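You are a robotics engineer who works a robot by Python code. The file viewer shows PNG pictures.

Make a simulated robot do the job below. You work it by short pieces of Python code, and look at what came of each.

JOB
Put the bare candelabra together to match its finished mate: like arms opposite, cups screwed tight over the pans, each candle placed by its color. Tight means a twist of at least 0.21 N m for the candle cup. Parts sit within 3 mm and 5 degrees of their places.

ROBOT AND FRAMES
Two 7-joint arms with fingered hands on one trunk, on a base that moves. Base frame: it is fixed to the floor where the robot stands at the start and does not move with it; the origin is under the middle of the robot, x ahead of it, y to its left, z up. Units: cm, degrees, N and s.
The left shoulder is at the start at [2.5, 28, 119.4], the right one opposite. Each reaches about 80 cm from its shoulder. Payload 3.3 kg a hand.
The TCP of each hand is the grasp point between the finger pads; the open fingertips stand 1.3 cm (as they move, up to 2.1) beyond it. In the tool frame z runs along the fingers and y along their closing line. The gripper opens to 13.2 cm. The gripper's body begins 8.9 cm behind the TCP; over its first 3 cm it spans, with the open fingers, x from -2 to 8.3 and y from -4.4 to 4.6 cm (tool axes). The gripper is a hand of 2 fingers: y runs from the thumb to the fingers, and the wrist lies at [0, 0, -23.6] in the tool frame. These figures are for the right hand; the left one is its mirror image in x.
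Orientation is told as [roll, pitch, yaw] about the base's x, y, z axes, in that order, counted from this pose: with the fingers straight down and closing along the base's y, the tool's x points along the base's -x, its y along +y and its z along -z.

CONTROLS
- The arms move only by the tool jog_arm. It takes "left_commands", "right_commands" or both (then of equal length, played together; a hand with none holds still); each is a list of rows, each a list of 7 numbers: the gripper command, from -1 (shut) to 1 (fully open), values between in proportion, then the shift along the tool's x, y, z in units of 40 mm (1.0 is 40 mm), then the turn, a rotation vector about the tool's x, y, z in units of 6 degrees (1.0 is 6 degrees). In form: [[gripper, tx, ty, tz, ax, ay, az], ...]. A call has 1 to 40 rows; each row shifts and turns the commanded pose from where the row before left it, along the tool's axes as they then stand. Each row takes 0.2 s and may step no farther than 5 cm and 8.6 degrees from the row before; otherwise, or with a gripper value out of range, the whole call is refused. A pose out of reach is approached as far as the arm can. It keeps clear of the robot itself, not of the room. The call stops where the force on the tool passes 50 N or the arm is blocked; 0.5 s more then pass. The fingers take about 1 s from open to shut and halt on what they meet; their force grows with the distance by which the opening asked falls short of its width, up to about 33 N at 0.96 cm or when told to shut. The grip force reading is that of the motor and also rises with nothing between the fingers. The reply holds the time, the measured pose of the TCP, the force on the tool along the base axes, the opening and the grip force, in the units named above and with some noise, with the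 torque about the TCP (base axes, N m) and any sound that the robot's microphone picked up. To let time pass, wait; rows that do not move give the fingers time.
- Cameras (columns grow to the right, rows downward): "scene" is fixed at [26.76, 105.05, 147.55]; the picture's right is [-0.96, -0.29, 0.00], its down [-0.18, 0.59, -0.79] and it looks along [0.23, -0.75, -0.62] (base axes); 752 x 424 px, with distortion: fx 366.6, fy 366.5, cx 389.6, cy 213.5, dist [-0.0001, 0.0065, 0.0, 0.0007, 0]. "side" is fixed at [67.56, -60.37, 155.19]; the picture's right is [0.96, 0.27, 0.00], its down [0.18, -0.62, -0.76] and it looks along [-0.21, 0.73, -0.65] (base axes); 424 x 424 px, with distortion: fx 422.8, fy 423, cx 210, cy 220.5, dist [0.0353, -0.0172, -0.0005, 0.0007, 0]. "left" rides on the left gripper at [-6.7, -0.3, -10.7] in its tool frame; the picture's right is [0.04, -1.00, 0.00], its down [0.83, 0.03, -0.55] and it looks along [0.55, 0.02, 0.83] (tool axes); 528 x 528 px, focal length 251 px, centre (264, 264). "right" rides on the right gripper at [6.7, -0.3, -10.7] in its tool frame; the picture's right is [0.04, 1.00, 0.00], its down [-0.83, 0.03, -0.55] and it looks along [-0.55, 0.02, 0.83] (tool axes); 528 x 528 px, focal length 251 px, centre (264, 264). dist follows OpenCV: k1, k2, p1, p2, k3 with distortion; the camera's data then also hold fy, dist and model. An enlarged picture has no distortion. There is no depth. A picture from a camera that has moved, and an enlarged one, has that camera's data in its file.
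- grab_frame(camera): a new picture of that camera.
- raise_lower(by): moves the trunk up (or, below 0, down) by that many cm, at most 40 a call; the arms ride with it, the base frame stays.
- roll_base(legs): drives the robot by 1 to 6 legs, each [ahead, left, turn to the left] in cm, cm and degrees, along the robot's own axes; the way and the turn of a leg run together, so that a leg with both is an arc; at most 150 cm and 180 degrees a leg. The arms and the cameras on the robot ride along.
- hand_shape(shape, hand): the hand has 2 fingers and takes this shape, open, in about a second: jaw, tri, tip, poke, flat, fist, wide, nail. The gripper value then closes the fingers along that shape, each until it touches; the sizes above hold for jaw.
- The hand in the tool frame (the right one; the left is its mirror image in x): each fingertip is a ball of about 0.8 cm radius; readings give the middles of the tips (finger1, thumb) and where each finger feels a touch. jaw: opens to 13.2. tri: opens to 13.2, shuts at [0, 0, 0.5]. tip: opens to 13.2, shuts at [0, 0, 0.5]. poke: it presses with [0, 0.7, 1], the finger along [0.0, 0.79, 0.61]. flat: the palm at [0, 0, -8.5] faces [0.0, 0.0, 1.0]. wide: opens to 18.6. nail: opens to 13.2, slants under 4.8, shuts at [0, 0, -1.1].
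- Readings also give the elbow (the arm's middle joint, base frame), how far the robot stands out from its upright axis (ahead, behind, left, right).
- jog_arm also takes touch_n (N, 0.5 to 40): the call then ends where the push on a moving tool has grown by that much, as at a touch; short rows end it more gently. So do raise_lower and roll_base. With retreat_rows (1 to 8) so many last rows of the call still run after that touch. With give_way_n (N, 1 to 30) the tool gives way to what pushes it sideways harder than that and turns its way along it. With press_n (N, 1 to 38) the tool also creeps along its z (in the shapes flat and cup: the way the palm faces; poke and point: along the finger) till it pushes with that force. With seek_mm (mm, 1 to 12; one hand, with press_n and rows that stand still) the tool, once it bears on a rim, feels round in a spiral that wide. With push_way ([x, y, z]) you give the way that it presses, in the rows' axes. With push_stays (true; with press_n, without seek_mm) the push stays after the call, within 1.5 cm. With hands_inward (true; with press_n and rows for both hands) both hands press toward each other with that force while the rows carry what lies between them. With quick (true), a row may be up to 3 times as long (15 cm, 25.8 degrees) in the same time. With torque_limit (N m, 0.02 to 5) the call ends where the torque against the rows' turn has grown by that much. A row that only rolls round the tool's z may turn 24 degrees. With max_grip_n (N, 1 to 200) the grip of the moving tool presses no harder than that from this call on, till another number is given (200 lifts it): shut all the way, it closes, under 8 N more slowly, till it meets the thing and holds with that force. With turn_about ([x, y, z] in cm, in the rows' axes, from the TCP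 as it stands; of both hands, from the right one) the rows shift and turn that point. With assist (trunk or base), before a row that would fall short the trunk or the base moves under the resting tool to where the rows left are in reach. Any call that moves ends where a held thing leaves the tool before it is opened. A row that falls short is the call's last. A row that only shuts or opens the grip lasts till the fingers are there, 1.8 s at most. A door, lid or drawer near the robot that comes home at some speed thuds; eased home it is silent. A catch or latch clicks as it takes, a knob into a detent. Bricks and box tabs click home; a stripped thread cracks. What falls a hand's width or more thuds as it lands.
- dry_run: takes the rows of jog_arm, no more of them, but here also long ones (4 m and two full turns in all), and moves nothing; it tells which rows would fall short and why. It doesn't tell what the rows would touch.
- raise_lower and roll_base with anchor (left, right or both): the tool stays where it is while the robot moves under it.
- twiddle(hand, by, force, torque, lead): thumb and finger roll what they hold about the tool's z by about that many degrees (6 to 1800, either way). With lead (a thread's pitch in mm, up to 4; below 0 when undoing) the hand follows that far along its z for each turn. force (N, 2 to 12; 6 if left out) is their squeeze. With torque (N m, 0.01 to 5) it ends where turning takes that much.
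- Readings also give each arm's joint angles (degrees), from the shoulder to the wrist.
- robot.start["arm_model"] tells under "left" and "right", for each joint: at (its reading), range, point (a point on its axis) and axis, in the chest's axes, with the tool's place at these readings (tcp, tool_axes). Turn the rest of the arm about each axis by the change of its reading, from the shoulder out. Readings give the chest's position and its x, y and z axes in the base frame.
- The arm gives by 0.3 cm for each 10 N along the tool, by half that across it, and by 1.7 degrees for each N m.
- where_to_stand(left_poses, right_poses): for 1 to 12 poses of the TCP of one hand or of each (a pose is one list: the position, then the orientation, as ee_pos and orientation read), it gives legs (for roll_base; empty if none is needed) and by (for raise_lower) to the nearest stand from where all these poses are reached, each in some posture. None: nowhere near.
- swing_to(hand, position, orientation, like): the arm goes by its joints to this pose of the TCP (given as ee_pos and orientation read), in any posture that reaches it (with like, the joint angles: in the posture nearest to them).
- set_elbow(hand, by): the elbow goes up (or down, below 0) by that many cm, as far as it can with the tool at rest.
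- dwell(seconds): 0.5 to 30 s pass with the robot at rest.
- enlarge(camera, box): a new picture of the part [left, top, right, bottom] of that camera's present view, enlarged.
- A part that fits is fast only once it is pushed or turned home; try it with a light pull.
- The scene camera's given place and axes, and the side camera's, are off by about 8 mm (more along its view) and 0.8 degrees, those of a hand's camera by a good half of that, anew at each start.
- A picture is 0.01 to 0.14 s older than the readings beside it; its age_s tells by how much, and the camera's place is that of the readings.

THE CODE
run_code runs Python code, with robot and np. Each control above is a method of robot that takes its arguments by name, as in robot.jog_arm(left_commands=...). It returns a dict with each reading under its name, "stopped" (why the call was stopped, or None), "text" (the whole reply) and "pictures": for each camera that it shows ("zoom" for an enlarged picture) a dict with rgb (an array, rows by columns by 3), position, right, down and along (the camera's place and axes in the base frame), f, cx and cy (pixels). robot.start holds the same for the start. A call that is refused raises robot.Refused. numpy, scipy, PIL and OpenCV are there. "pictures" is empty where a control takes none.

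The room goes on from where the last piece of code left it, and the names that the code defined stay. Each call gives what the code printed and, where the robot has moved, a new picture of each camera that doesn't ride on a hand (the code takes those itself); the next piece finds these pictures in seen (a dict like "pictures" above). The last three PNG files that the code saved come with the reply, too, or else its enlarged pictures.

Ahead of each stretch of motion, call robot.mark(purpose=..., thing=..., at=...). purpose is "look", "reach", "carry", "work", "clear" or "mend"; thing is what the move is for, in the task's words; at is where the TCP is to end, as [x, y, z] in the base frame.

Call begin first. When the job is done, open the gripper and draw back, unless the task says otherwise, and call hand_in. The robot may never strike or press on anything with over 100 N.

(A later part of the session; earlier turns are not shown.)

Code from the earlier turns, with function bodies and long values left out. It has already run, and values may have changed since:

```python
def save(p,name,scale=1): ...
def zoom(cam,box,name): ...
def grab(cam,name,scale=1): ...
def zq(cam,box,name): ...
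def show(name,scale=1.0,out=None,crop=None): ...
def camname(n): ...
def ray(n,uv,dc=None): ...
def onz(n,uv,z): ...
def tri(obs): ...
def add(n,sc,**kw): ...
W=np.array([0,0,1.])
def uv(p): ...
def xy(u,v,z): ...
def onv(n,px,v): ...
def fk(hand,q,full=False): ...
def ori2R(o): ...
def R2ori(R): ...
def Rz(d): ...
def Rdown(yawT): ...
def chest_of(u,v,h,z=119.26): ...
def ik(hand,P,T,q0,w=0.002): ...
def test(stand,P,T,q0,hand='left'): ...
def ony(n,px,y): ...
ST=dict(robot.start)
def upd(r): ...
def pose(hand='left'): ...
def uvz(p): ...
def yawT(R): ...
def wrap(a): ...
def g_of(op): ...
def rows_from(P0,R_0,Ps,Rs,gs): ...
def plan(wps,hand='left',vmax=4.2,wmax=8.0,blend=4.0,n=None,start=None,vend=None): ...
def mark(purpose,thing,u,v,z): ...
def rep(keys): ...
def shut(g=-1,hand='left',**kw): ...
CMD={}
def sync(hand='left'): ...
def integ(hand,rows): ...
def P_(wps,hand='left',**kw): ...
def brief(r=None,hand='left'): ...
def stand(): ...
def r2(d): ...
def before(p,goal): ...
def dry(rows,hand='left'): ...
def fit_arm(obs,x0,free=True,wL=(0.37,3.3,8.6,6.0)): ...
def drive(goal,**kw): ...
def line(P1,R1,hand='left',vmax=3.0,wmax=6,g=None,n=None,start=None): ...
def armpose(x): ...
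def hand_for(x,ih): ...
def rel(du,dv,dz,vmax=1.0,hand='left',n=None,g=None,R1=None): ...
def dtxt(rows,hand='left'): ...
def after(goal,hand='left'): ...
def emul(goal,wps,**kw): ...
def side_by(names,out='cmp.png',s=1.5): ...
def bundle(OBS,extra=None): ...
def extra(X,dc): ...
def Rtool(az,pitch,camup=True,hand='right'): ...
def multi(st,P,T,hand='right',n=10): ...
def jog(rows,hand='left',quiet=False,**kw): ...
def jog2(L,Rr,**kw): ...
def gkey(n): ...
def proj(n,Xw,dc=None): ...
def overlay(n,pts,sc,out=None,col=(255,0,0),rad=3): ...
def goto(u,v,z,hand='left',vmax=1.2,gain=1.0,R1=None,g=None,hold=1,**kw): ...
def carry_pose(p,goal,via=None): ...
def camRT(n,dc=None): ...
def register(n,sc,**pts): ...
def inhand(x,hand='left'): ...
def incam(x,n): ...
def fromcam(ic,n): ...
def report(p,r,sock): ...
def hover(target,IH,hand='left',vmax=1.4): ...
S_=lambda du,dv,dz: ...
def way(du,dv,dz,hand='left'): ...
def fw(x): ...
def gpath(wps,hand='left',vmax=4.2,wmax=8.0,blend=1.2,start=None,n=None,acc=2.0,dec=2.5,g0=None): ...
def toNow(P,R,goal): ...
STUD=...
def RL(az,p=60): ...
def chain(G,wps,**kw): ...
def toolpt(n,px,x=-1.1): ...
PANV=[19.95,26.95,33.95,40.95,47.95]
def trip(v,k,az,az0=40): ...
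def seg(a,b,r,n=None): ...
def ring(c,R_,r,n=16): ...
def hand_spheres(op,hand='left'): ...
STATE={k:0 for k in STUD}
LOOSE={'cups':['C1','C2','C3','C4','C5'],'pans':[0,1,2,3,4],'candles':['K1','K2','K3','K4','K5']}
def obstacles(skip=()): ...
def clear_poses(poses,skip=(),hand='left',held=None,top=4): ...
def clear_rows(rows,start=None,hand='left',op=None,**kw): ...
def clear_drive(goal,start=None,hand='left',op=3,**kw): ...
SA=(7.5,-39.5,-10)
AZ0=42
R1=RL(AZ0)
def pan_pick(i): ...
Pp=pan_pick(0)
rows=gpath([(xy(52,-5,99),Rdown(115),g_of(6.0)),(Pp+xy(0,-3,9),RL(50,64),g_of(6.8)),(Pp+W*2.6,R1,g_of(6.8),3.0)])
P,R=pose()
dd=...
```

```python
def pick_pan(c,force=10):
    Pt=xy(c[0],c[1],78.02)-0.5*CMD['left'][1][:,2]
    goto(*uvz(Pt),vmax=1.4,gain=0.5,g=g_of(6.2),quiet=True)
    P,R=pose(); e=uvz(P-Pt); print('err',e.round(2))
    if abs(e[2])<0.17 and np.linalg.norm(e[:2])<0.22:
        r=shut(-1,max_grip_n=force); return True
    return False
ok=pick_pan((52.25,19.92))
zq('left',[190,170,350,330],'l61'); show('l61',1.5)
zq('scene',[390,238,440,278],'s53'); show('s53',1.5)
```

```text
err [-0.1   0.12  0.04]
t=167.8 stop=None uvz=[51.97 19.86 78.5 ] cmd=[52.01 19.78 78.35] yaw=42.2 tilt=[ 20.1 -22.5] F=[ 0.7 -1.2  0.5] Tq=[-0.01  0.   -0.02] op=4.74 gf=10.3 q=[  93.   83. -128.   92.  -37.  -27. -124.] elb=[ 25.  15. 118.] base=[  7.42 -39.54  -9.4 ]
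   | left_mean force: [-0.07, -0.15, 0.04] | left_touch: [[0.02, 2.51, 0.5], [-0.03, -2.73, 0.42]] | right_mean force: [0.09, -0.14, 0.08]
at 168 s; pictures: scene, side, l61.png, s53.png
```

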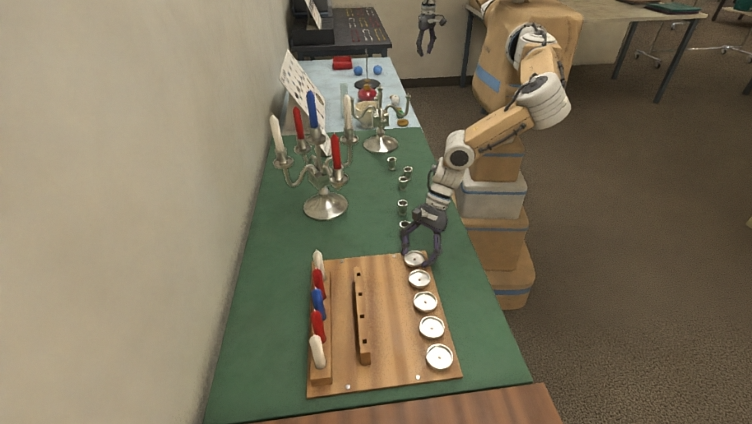

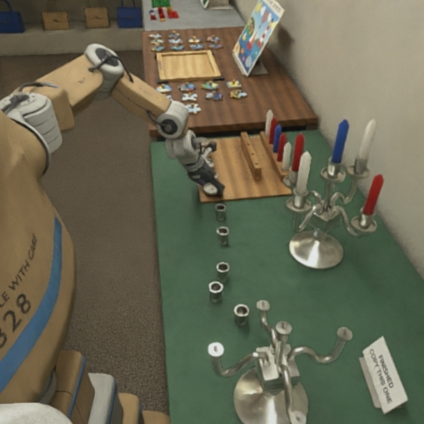

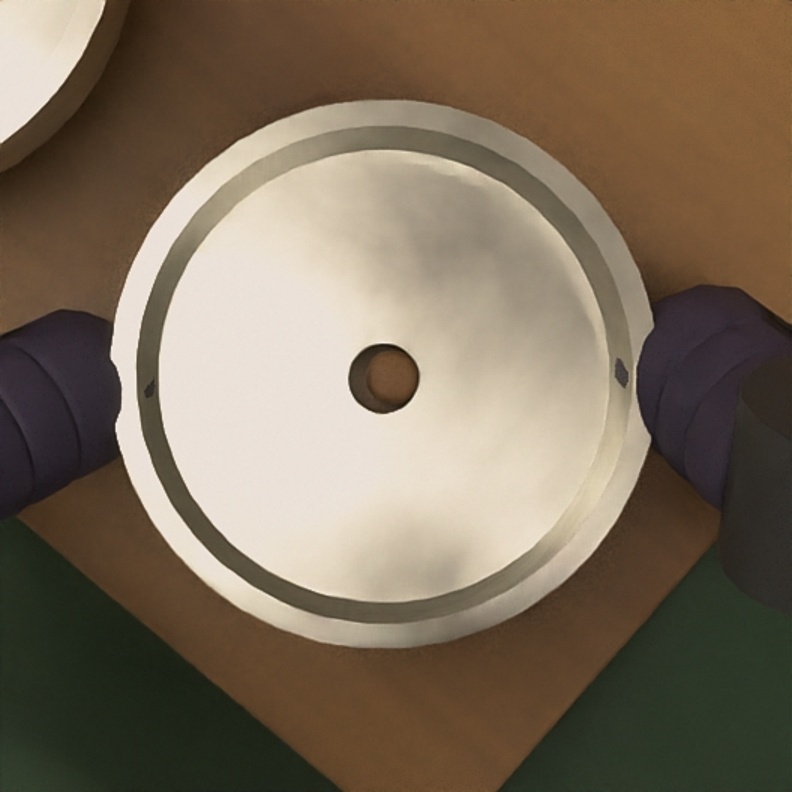

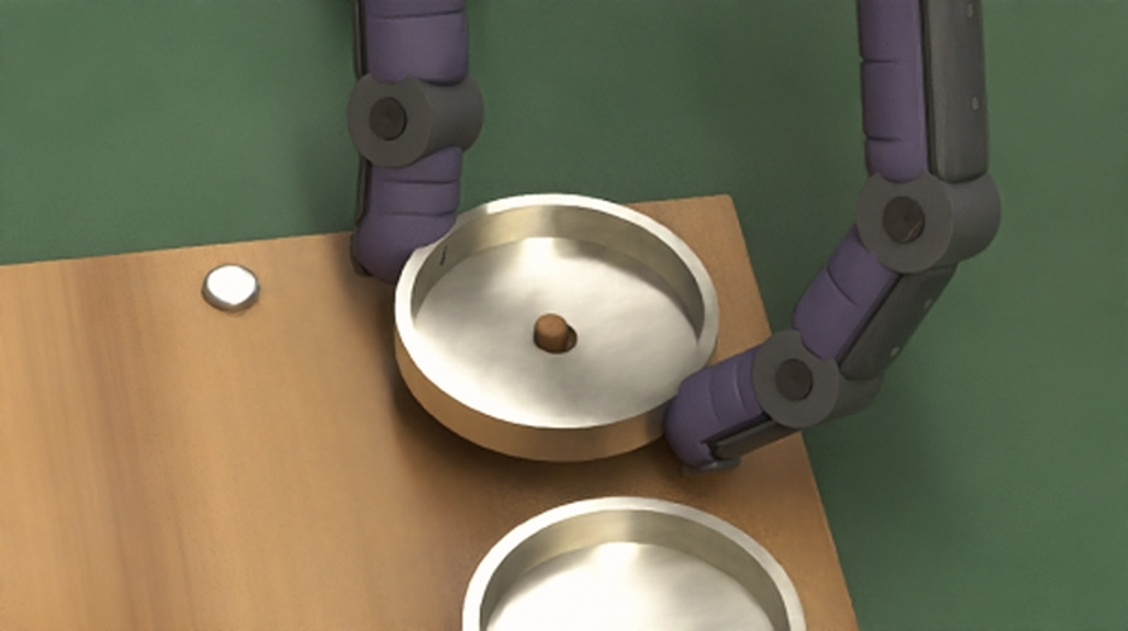

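```python
def pan_inhand(n,px,sc,z):
    P,R=pose(); return R.T@(onz(n,np.array(px)/sc,z)-P), R.T@W
HOLE,PN=pan_inhand('l61',(384,378),1.5,77.8); print(HOLE,PN)
def pan_held():
    e1=np.array([0,1.,0]); e2=np.cross(PN,e1)
    return np.array([np.r_[HOLE+PN*0.2+2.25*(np.cos(a)*e1+np.sin(a)*e2),0.5] for a in np.linspace(0,2*np.pi,20,endpoint=False)]+[np.r_[HOLE,0.3]])
def pan_at(k,az,h):
    R=RL(az); return xy(*STUD[k])+W*(0.2+h)-R@HOLE,R
def carry_pan(k,az,mid,h=2.0):
    P,R=CMD['left']; Pt,Rt=pan_at(k,az,h)
    w=[(P+W*1.2,R,-1,1.2),(P+xy(0,-1,6),R,-1,3.5)]+[(xy(*m[:3]),RL(m[3]),-1) for m in mid]+[(Pt+W*3,Rt,-1,3.6),(Pt,Rt,-1,2.0)]
    rows=gpath(w,blend=1.3)
    print(len(rows),clear_rows(rows,op=4.8,held=pan_held(),skip=('top_'+k,)))
    return rows+[[-1,0,0,0,0,0,0]]
LOOSE['pans'].remove(0)
rows=carry_pan('right',-45,[(53,-10,98,0),(53.5,-36,104,-30),(54,-52,103.5,-42)])
print(dtxt(rows))
```

```text
[ 0.22 -0.08  0.68] [-0.5  -0.   -0.86]
27 [('P1', 1.7), ('top_centre', 1.8), ('tube_right', 2.4), ('stem', 2.8)]
every row is in reach
at 168 s; pictures: scene, side
```

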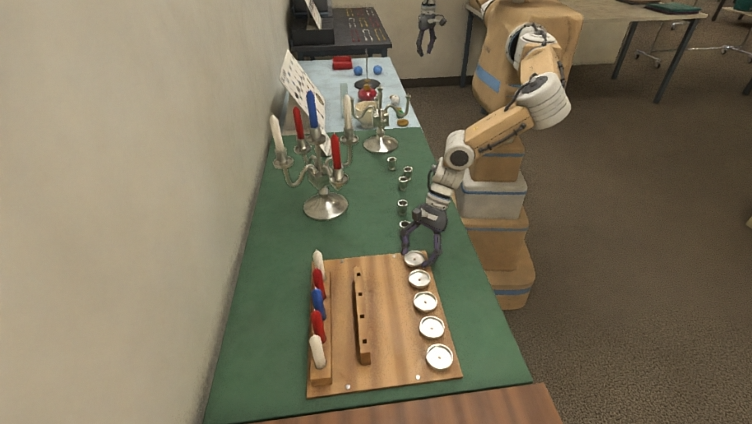

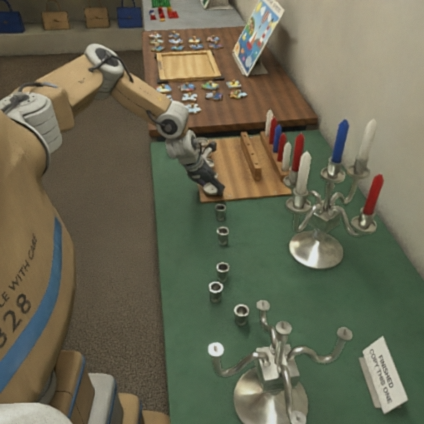

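```python
rows=carry_pan('right',-45,[(53,-10,98,0),(53.5,-36,105,-30),(54,-53.5,104.3,-42)],h=1.8)
mark('carry','pan 1',*uvz(pan_at('right',-45,0)[0]))
if dry(rows):
    r=jog(rows)
    zq('left',[190,170,350,330],'l62'); show('l62',1.5)
    zq('side',[262,362,332,424],'d54'); show('d54',2)
    zq('scene',[355,80,405,115],'s54'); show('s54',1.5)
```

```text
27 [('P1', 1.7), ('tube_right', 2.2), ('top_centre', 2.5), ('stem', 2.8)]
t=174.6 stop=None uvz=[ 53.65 -56.71  94.15] cmd=[ 53.54 -56.72  94.2 ] yaw=-45.1 tilt=[-21.1 -21.8] F=[-0.5 -0.9 -0.7] Tq=[0.01 0.01 0.01] op=4.73 gf=10.2 q=[ 109.  -15. -114.   72.  -50.   -1. -123.] elb=[ 39. -27. 127.] base=[  7.42 -39.54  -9.4 ]
   | left_touch: [[-0.08, 2.6, 0.51], [-0.02, -2.71, 0.38]]
at 175 s; pictures: scene, side, l62.png, d54.png, s54.png
```

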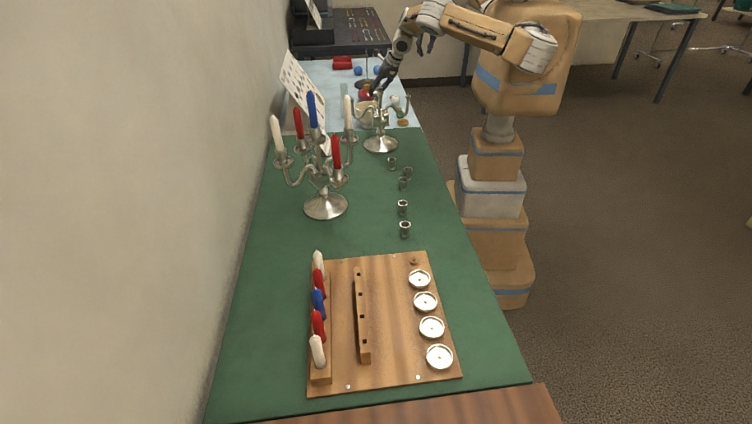

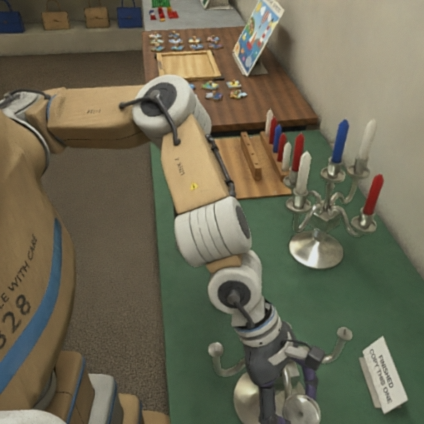

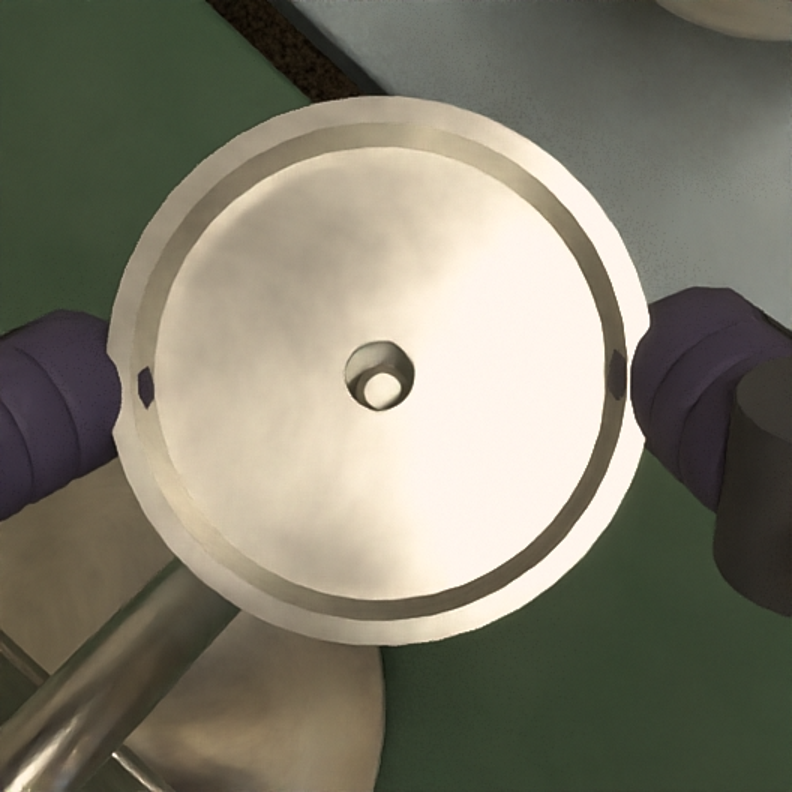

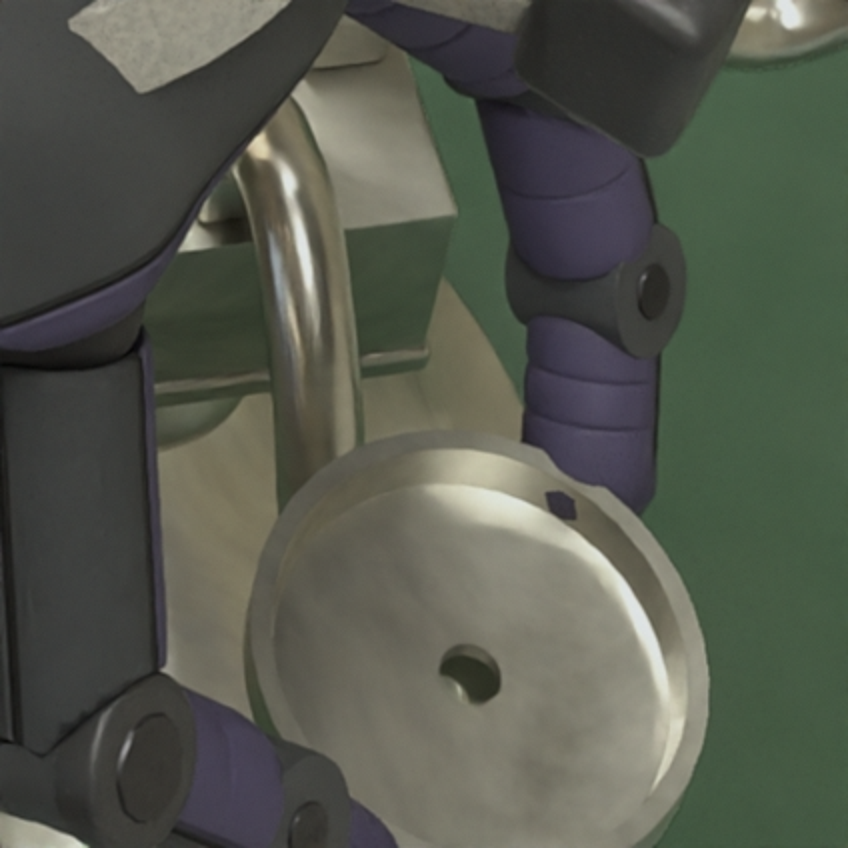

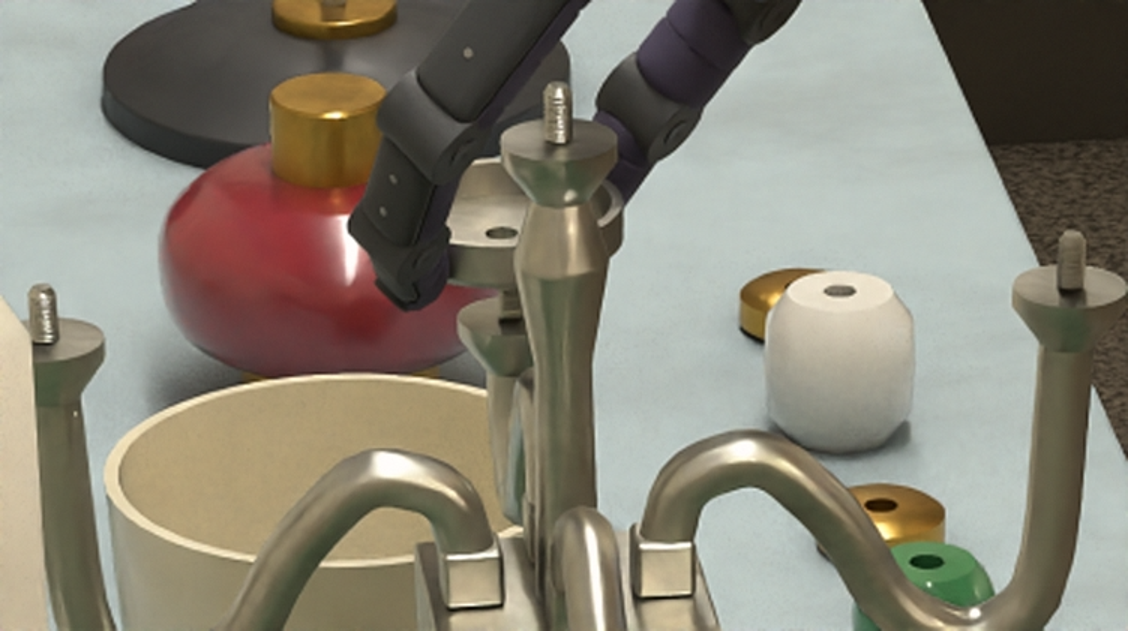

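```python
def pan_err(n,hpx,spx,k,sc=1.5):
    P,R=pose(); zh=(P+R@HOLE)[2]
    e=uvz(onz(n,np.array(spx)/sc,STUD[k][2]+1.13)-onz(n,np.array(hpx)/sc,zh)); print('stud-hole',e.round(2),'hole z',round(zh,2)); return e,zh
def lower_pan(e,zh,k):
    P,R=CMD['left']; H=zh-0.2-STUD[k][2]; top=H-1.13
    hs=[0.3*top,0.7*top,top,top+0.2]+list(np.arange(top+0.5,H+0.3,0.27))
    Ps=[P+xy(e[0]*min(1,(i+1)/1.5),e[1]*min(1,(i+1)/1.5),-h) for i,h in enumerate(hs)]
    r=jog(rows_from(P,R,Ps,[R]*len(Ps),[-1]*len(Ps)),touch_n=2.0)
    P,R=pose(); print('pan over seat',round((P+R@HOLE)[2]-0.2-STUD[k][2],2)); return r
e,zh=pan_err('l62',(379,376),(382,390),'right')
r=lower_pan(e,zh,'right')
zq('left',[190,170,350,330],'l63'); show('l63',1.5)
zq('scene',[355,80,405,115],'s55'); show('s55',1.5)
```

```text
stud-hole [-0.11  0.09 -0.82] hole z 93.45
t=176.9 stop=stopped in row 8 (left hand): the force on the tool changed by as much as was asked; the commanded pose now lies on the row's line, as far along as the tool got uvz=[ 53.65 -56.62  92.48] cmd=[ 53.43 -56.63  92.47] yaw=-45.0 tilt=[-20.9 -21.8] F=[1.5 0.1 0.3] Tq=[ 0.03 -0.03  0.  ] op=4.73 gf=10.4 q=[ 107.  -16. -115.   72.  -49.   -2. -124.] elb=[ 40. -27. 125.] base=[  7.42 -39.54  -9.4 ]
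   | left_touch: [[0.03, 2.54, 0.57], [-0.04, -2.68, 0.34]] | stopped in row 8 (left hand): the force on the tool changed by as much as was asked; the commanded pose now lies on the row's line, as far along as the tool got
pan over seat 0.08
at 177 s; pictures: scene, side, l63.png, s55.png
```

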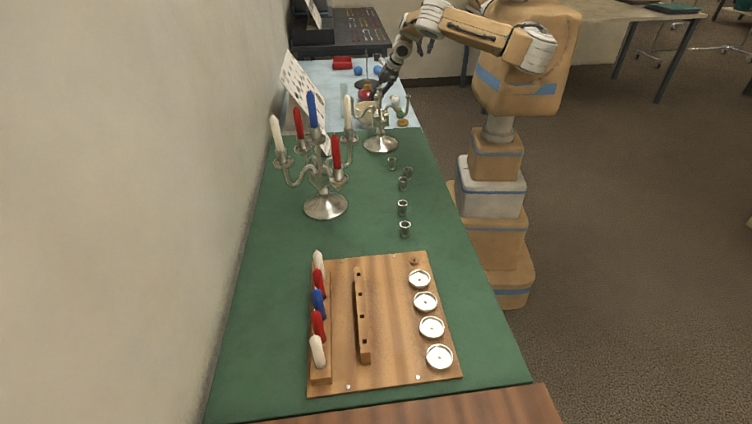

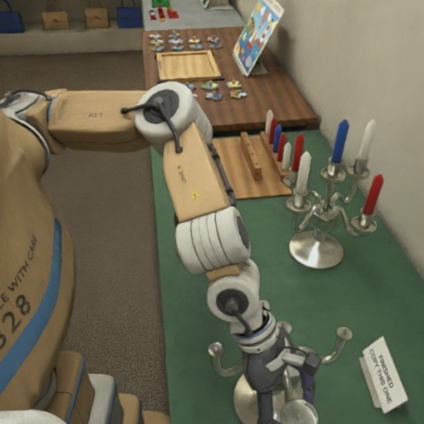

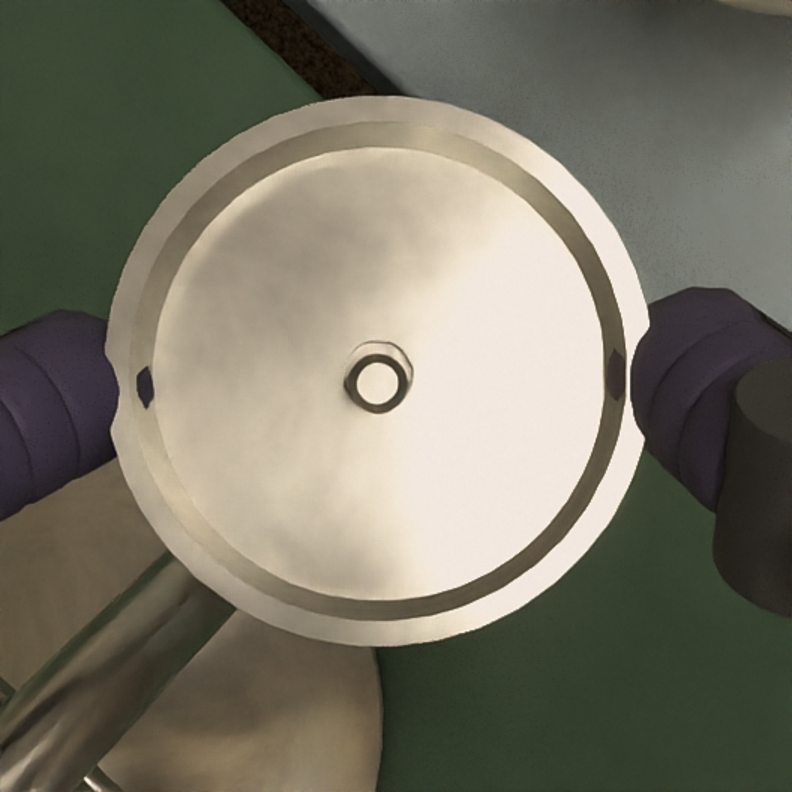

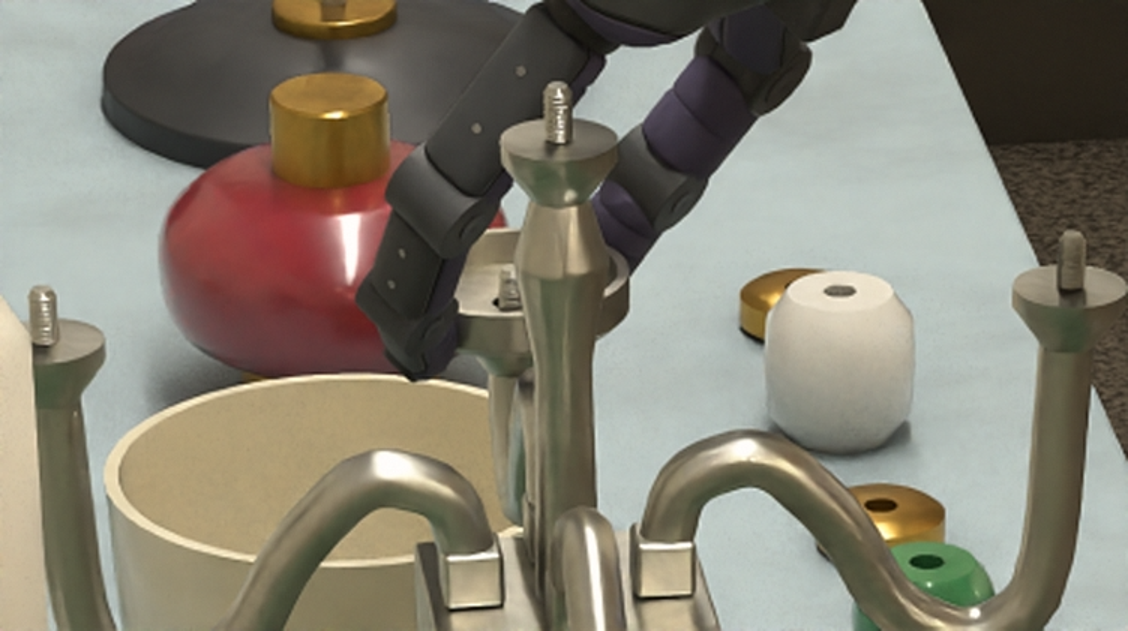

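```python
def release_pan(k):
    mark('clear','pan',*uvz(CMD['left'][0]+W*4))
    jog([[g_of(5.8),0,0,0,0,0,0],[g_of(6.8),0,0,0,0,0,0]],quiet=True); STATE[k]=1
def reach_pan(i,c,mid,k):
    P,R=CMD['left']; Pp=xy(c[0],c[1],78.02)-0.5*R1[:,2]; g=g_of(6.8)
    w=[(P+W*3.5,R,g,2.5)]+[(xy(*m[:3]),RL(m[3]),g) for m in mid]+[(Pp+xy(0,-3,9),R1,g),(Pp+W*2.4,R1,g,3.2),(Pp,R1,g_of(6.4),1.5)]
    rows=gpath(w,blend=1.3); print(len(rows),clear_rows(rows,skip=('P%d'%i,)))
    return rows+[[rows[-1][0],0,0,0,0,0,0]],Pp
release_pan('right')
rows,Pp=reach_pan(1,(52.24,26.9),[(54,-54.5,104.3,-42),(53.5,-36,105,-30),(53,-10,98,0)],'right')
mark('reach','pan 2',*uvz(Pp))
if dry(rows):
    jog(rows); print('err',uv(pose()[0]-Pp))
    zq('left',[190,170,350,330],'l64'); show('l64',1.5)
    zq('side',[262,362,332,424],'d56'); show('d56',2)
```

```text
29 [('top_right', 0.7), ('tube_right', 2.1), ('top_centre', 2.2), ('stem', 2.6)]
t=185.3 stop=None uvz=[52.03 26.85 78.62] cmd=[52.05 26.73 78.45] yaw=42.3 tilt=[ 20.3 -22.5] F=[ 0.2  0.5 -0.9] Tq=[ 0.02 -0.01 -0.02] op=6.54 gf=0.0 q=[  90.   84. -128.   78.  -31.  -15. -134.] elb=[ 24.  15. 117.] base=[  7.42 -39.54  -9.4 ]
err [-0.02  0.12  0.17]
at 185 s; pictures: scene, side, l64.png, d56.png
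```

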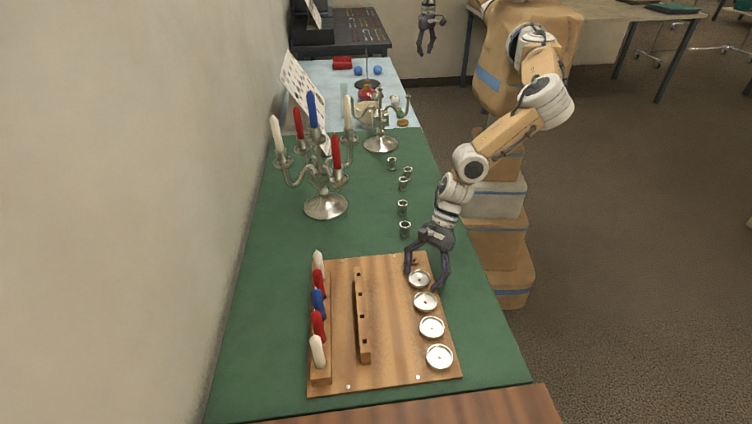

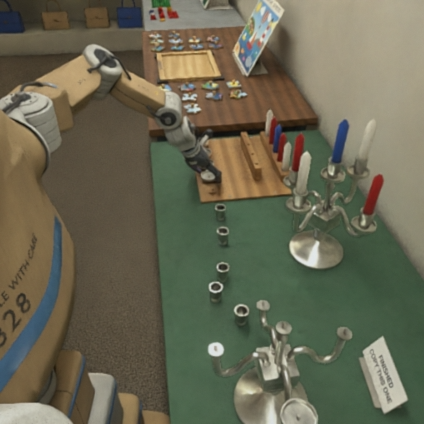

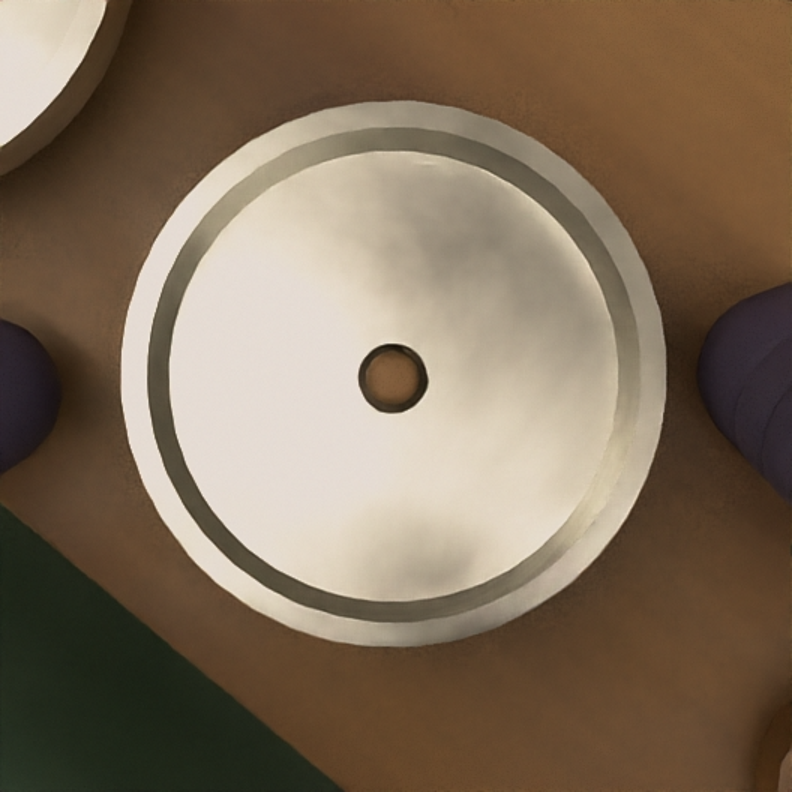

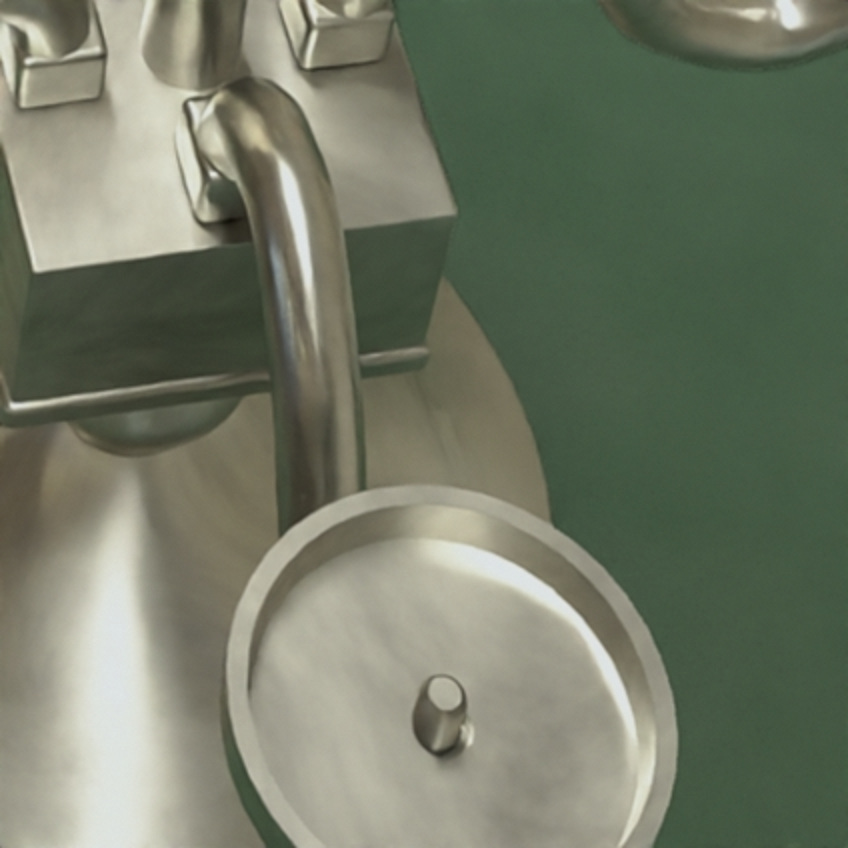

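```python
def close_pan(dy,dz,force=8):
    P,R=CMD['left']
    jog(rows_from(P,R,[P+R[:,1]*dy+W*dz],[R],[g_of(5.9)]),quiet=True)
    r=shut(-1,max_grip_n=force); return r
close_pan(-0.1,-0.16)
zq('left',[190,170,350,330],'l65'); show('l65',1.5)
LOOSE['pans'].remove(1)
print(pan_inhand('l65',(388,378),1.5,77.8))
rows=carry_pan('back',-35,[(53,-5,97,0),(56,-28,102,-25)],h=1.8); print(dtxt(rows))
```

```text
t=187.0 stop=None uvz=[52.05 26.82 78.47] cmd=[52.12 26.66 78.29] yaw=42.3 tilt=[ 20.3 -22.5] F=[ 0.  -0.4 -0.5] Tq=[-0.01 -0.04 -0.01] op=4.88 gf=7.8 q=[  90.   84. -128.   77.  -31.  -15. -134.] elb=[ 24.  15. 118.] base=[  7.42 -39.54  -9.4 ]
   | left_mean force: [0.16, 0.12, 0.06] | left_touch: [[0.03, 2.58, 0.44], [0.03, -2.63, 0.4]] | right_mean force: [0.2, -0.15, 0.1]
(array([0.1 , 0.  , 0.72]), array([-0.5 , -0.  , -0.86]))
26 [('P2', 1.8), ('tube_back', 2.2), ('top_centre', 3.4), ('stem', 3.9)]
every row is in reach
at 187 s; pictures: scene, side, l65.png
```

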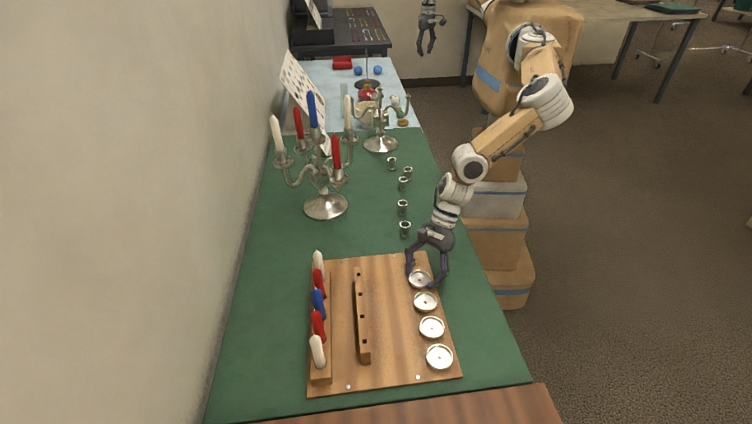

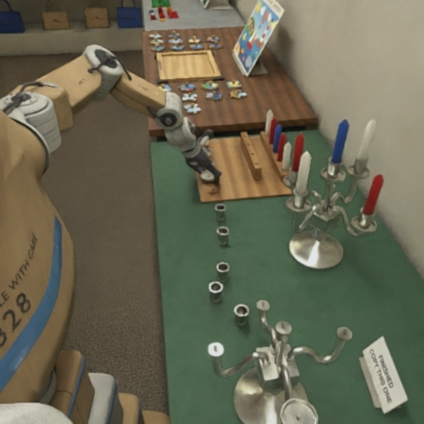

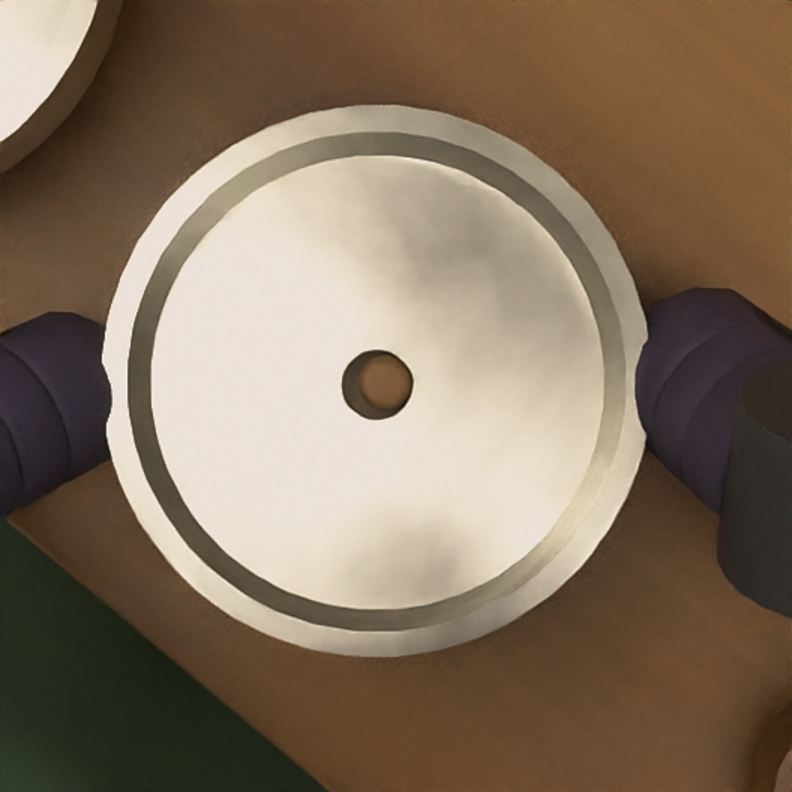

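```python
HOLE,PN=pan_inhand('l65',(376,383),1.5,77.8); print(HOLE)
rows=carry_pan('back',-35,[(53,-5,97,0),(56,-28,102,-25)],h=1.8)
mark('carry','pan 2',*uvz(pan_at('back',-35,0)[0]))
if dry(rows):
    r=jog(rows)
    zq('left',[190,170,350,330],'l66'); show('l66',1.5)
```

```text
[0.14 0.13 0.69]
26 [('P2', 1.7), ('tube_back', 2.2), ('top_centre', 3.3), ('stem', 3.8)]
t=193.3 stop=None uvz=[ 64.04 -46.39  98.63] cmd=[ 63.9  -46.38  98.41] yaw=-35.1 tilt=[-17.  -24.8] F=[ 1.  -0.4 -0.1] Tq=[-0.04  0.04 -0.04] op=4.74 gf=7.9 q=[ 111.   -0. -112.   68.  -55.    4. -132.] elb=[ 42. -20. 128.] base=[  7.42 -39.54  -9.4 ]
   | left_touch: [[0.02, 2.57, 0.48], [-0.09, -2.63, 0.48]]
at 193 s; pictures: scene, side, l66.png
```

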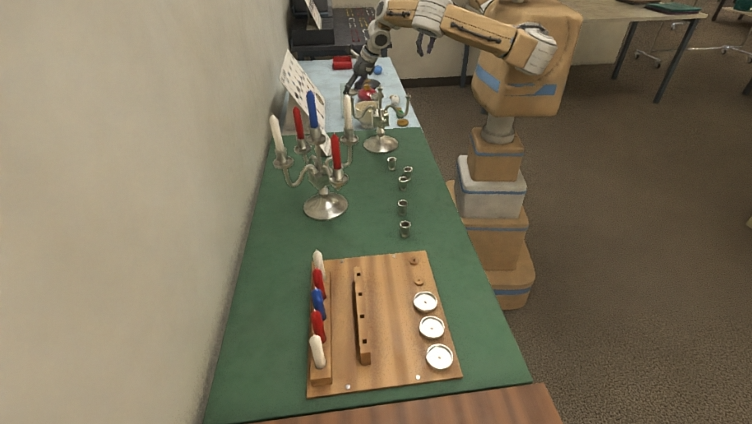

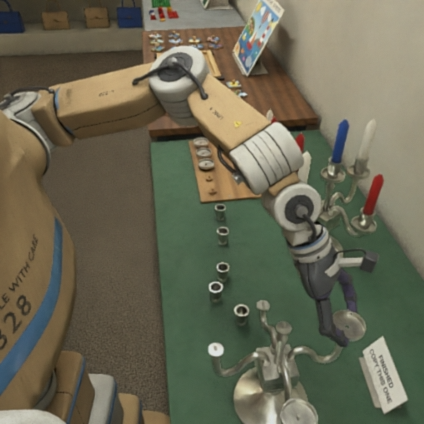

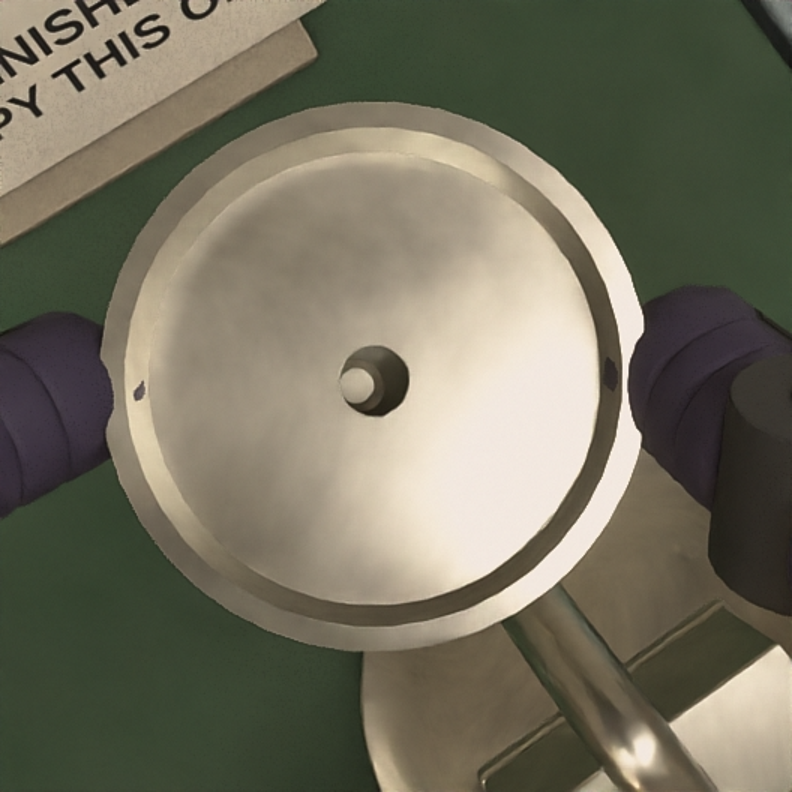

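```python
e,zh=pan_err('l66',(374,381),(357,385),'back')
r=lower_pan(e,zh,'back')
zq('left',[190,170,350,330],'l67'); show('l67',1.5)
zq('scene',[335,80,385,115],'s57'); show('s57',1.5)
```

```text
stud-hole [ 0.1   0.19 -1.09] hole z 97.96
t=195.7 stop=stopped in row 8 (left hand): the force on the tool changed by as much as was asked; the commanded pose now lies on the row's line, as far along as the tool got uvz=[ 64.16 -46.09  96.68] cmd=[ 64.   -46.19  96.68] yaw=-35.1 tilt=[-17.  -24.8] F=[-0.4  0.2  0.8] Tq=[-0.05  0.06 -0.02] op=4.75 gf=8.1 q=[ 109.    0. -113.   68.  -54.    2. -132.] elb=[ 42. -20. 127.] base=[  7.42 -39.54  -9.4 ]
   | left_touch: [[-0.01, 2.61, 0.51], [0.09, -2.57, 0.5]] | stopped in row 8 (left hand): the force on the tool changed by as much as was asked; the commanded pose now lies on the row's line, as far along as the tool got
pan over seat 0.07
at 196 s; pictures: scene, side, l67.png, s57.png
```

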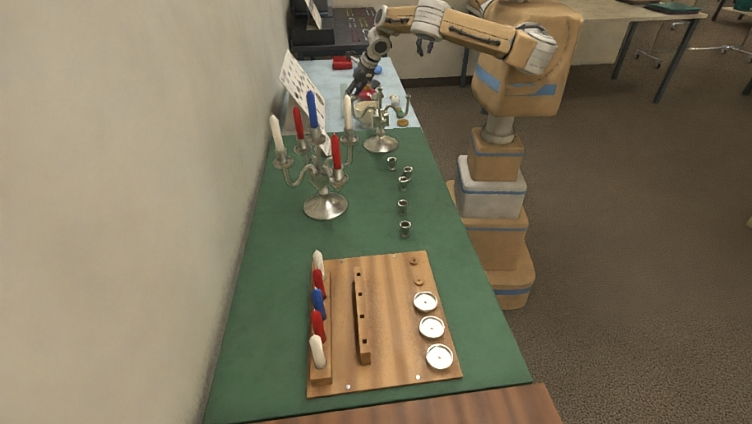

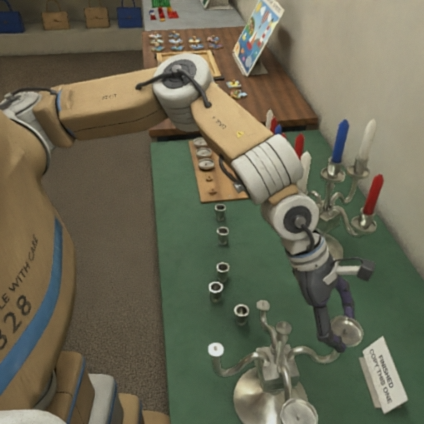

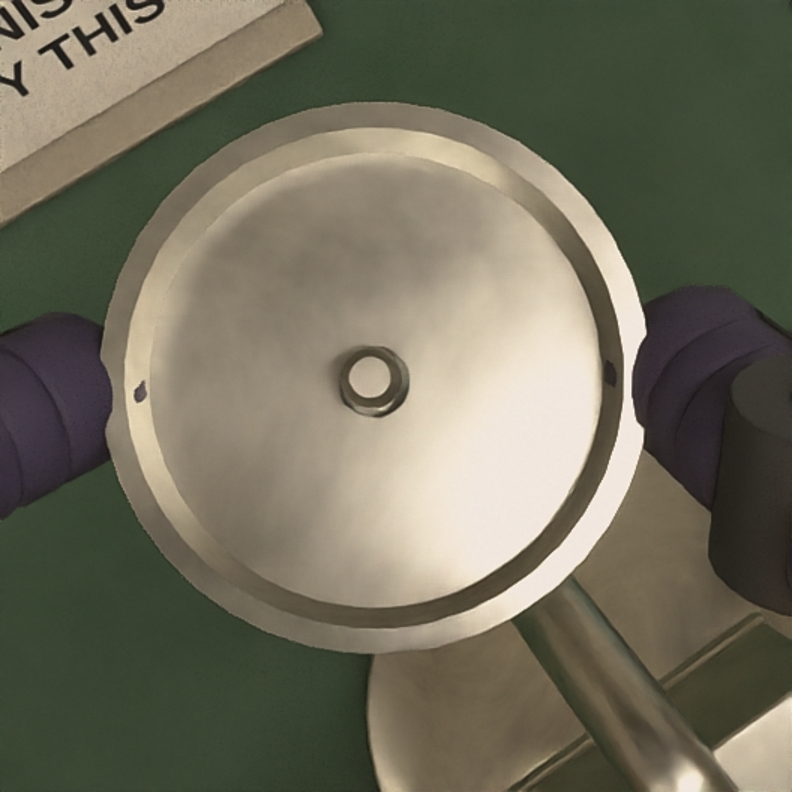

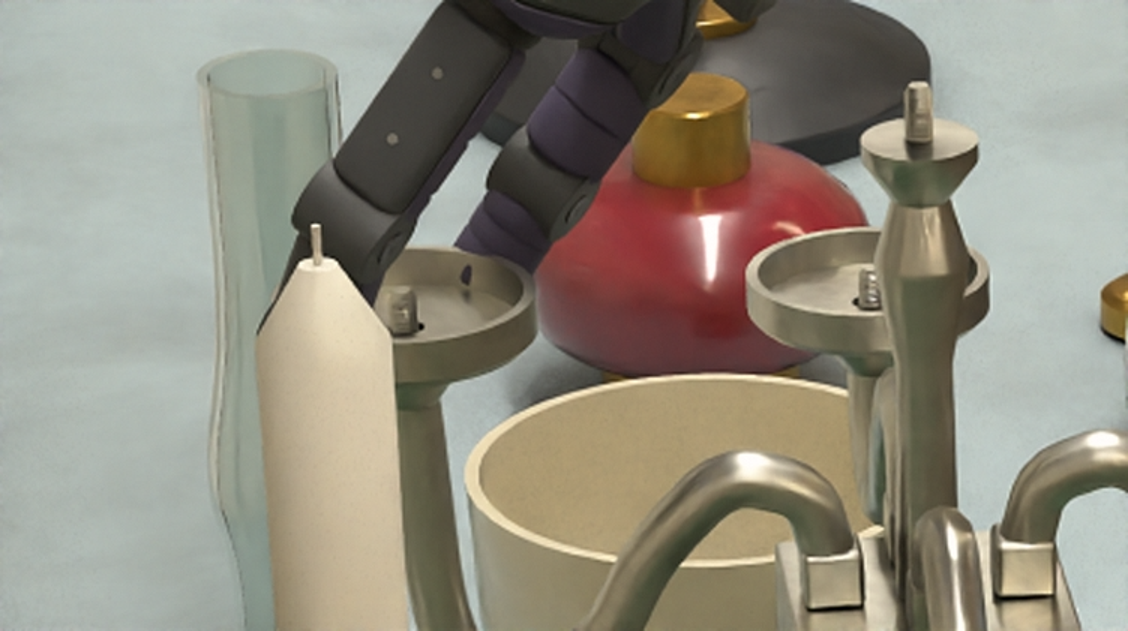

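```python
release_pan('back')
P,R=CMD['left']; g=g_of(6.8)
rows=gpath([(P+W*3.5,R,g,2.5),(xy(59,-37,103),RL(-28),g),(xy(54,-20,100),RL(-10),g)],blend=1.3)
print(clear_rows(rows)); 
mark('reach','pan 3',52.05,33.75,78.45)
if dry(rows): jog(rows)
for G in [(7,-31,-8),(6.5,-31,-8),(7,-30,-10),(6,-32,-6)]:
    for i,k,az in [(2,'front',-50),(3,'left',-45),(4,'centre',-45)]:
        print(G,i,k,chain(G,[(xy(53,10,94),RL(20),0)]+trip(PANV[i],k,az,42),vmax=6.5,wmax=16))
```

```text
[('top_back', 0.7), ('tube_back', 3.1), ('top_centre', 3.8), ('stem', 4.3)]
t=200.4 stop=None uvz=[ 53.98 -19.98 100.06] cmd=[ 54. -20. 100.] yaw=-9.9 tilt=[ -5.1 -30. ] F=[0.2 0.5 0.3] Tq=[-0.04 -0.01 -0.02] op=6.69 gf=0.0 q=[ 126.   42. -114.  132.  -72.  -11.  -94.] elb=[ 37.   2. 132.] base=[  7.42 -39.54  -9.4 ]
(7, -31, -8) 2 front (30, 'every row is in reach')
(7, -31, -8) 3 left (28, 'every row is in reach')
(7, -31, -8) 4 centre (34, 'every row is in reach')
(6.5, -31, -8) 2 front (30, 'every row is in reach')
(6.5, -31, -8) 3 left (28, 'every row is in reach')
(6.5, -31, -8) 4 centre (34, 'every row is in reach')
(7, -30, -10) 2 front (30, 'every row is in reach')
(7, -30, -10) 3 left (28, 'every row is in reach')
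(7, -30, -10) 4 centre (34, 'every row is in reach')
(6, -32, -6) 2 front (30, 'every row is in reach')
(6, -32, -6) 3 left (28, 'every row is in reach')
(6, -32, -6) 4 centre (34, 'left hand would fall short: row 10 (row 10: joint 3 at its end (1 is at the shoulder); short by 1.5 cm and 1.0 degrees; another posture of the arm rea')
at 200 s; pictures: scene, side
```

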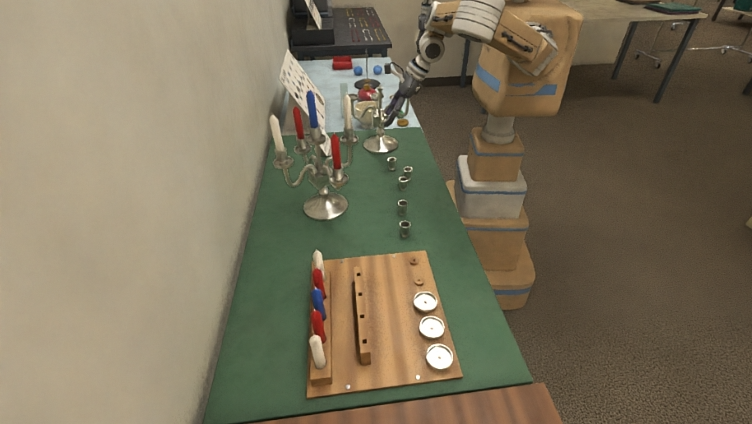

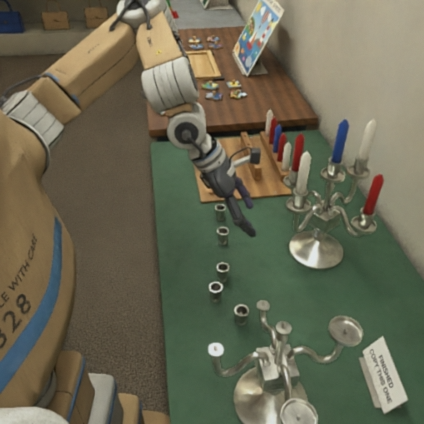

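```python
SB=(6.8,-30.5,-9.4)
print(clear_drive(SB,op=6.8))
drive(SB)
Pp=xy(52.24,33.9,78.02)-0.5*R1[:,2]-W*0.1; g=g_of(6.8)
rows=gpath([(xy(53,10,94),RL(20),g),(Pp+xy(0,-3,8),R1,g),(Pp+W*2.4,R1,g,3.2),(Pp,R1,g_of(6.4),1.5)],blend=1.3); print(len(rows),clear_rows(rows,skip=('P2',)))
if dry(rows):
    jog(rows+[[rows[-1][0],0,0,0,0,0,0]]); print('err',uv(pose()[0]-Pp-W*0.1))
    zq('left',[190,170,350,330],'l68'); show('l68',1.5)
```

```text
[('model', 7.9), ('top_left', 12.6), ('tube_left', 13.5), ('C3', 18.7)]
t=201.7 stop=None uvz=[ 53.39 -11.22 100.15] cmd=[ 53.41 -11.24 100.09] yaw=-10.1 tilt=[ -4.8 -29.9] F=[ 0.  -0.7  0.6] Tq=[0.01 0.02 0.05] op=6.69 gf=0.0 q=[ 126.   42. -114.  131.  -72.  -11.  -94.] elb=[ 36.  11. 132.] base=[  6.75 -30.36  -9.5 ]
17 [('P3', 2.2), ('P4', 8.3), ('model', 9.6), ('rack', 10.7)]
t=205.7 stop=None uvz=[51.94 34.11 78.44] cmd=[52.05 33.73 78.35] yaw=42.1 tilt=[ 20.4 -22.4] F=[ 0.4 -0.5 -0.5] Tq=[0.   0.05 0.01] op=6.51 gf=0.1 q=[  91.   83. -127.   80.  -33.  -18. -131.] elb=[ 24.  24. 117.] base=[  6.75 -30.39  -9.5 ]
err [-0.12  0.38 -0.01]
at 206 s; pictures: scene, side, l68.png
```

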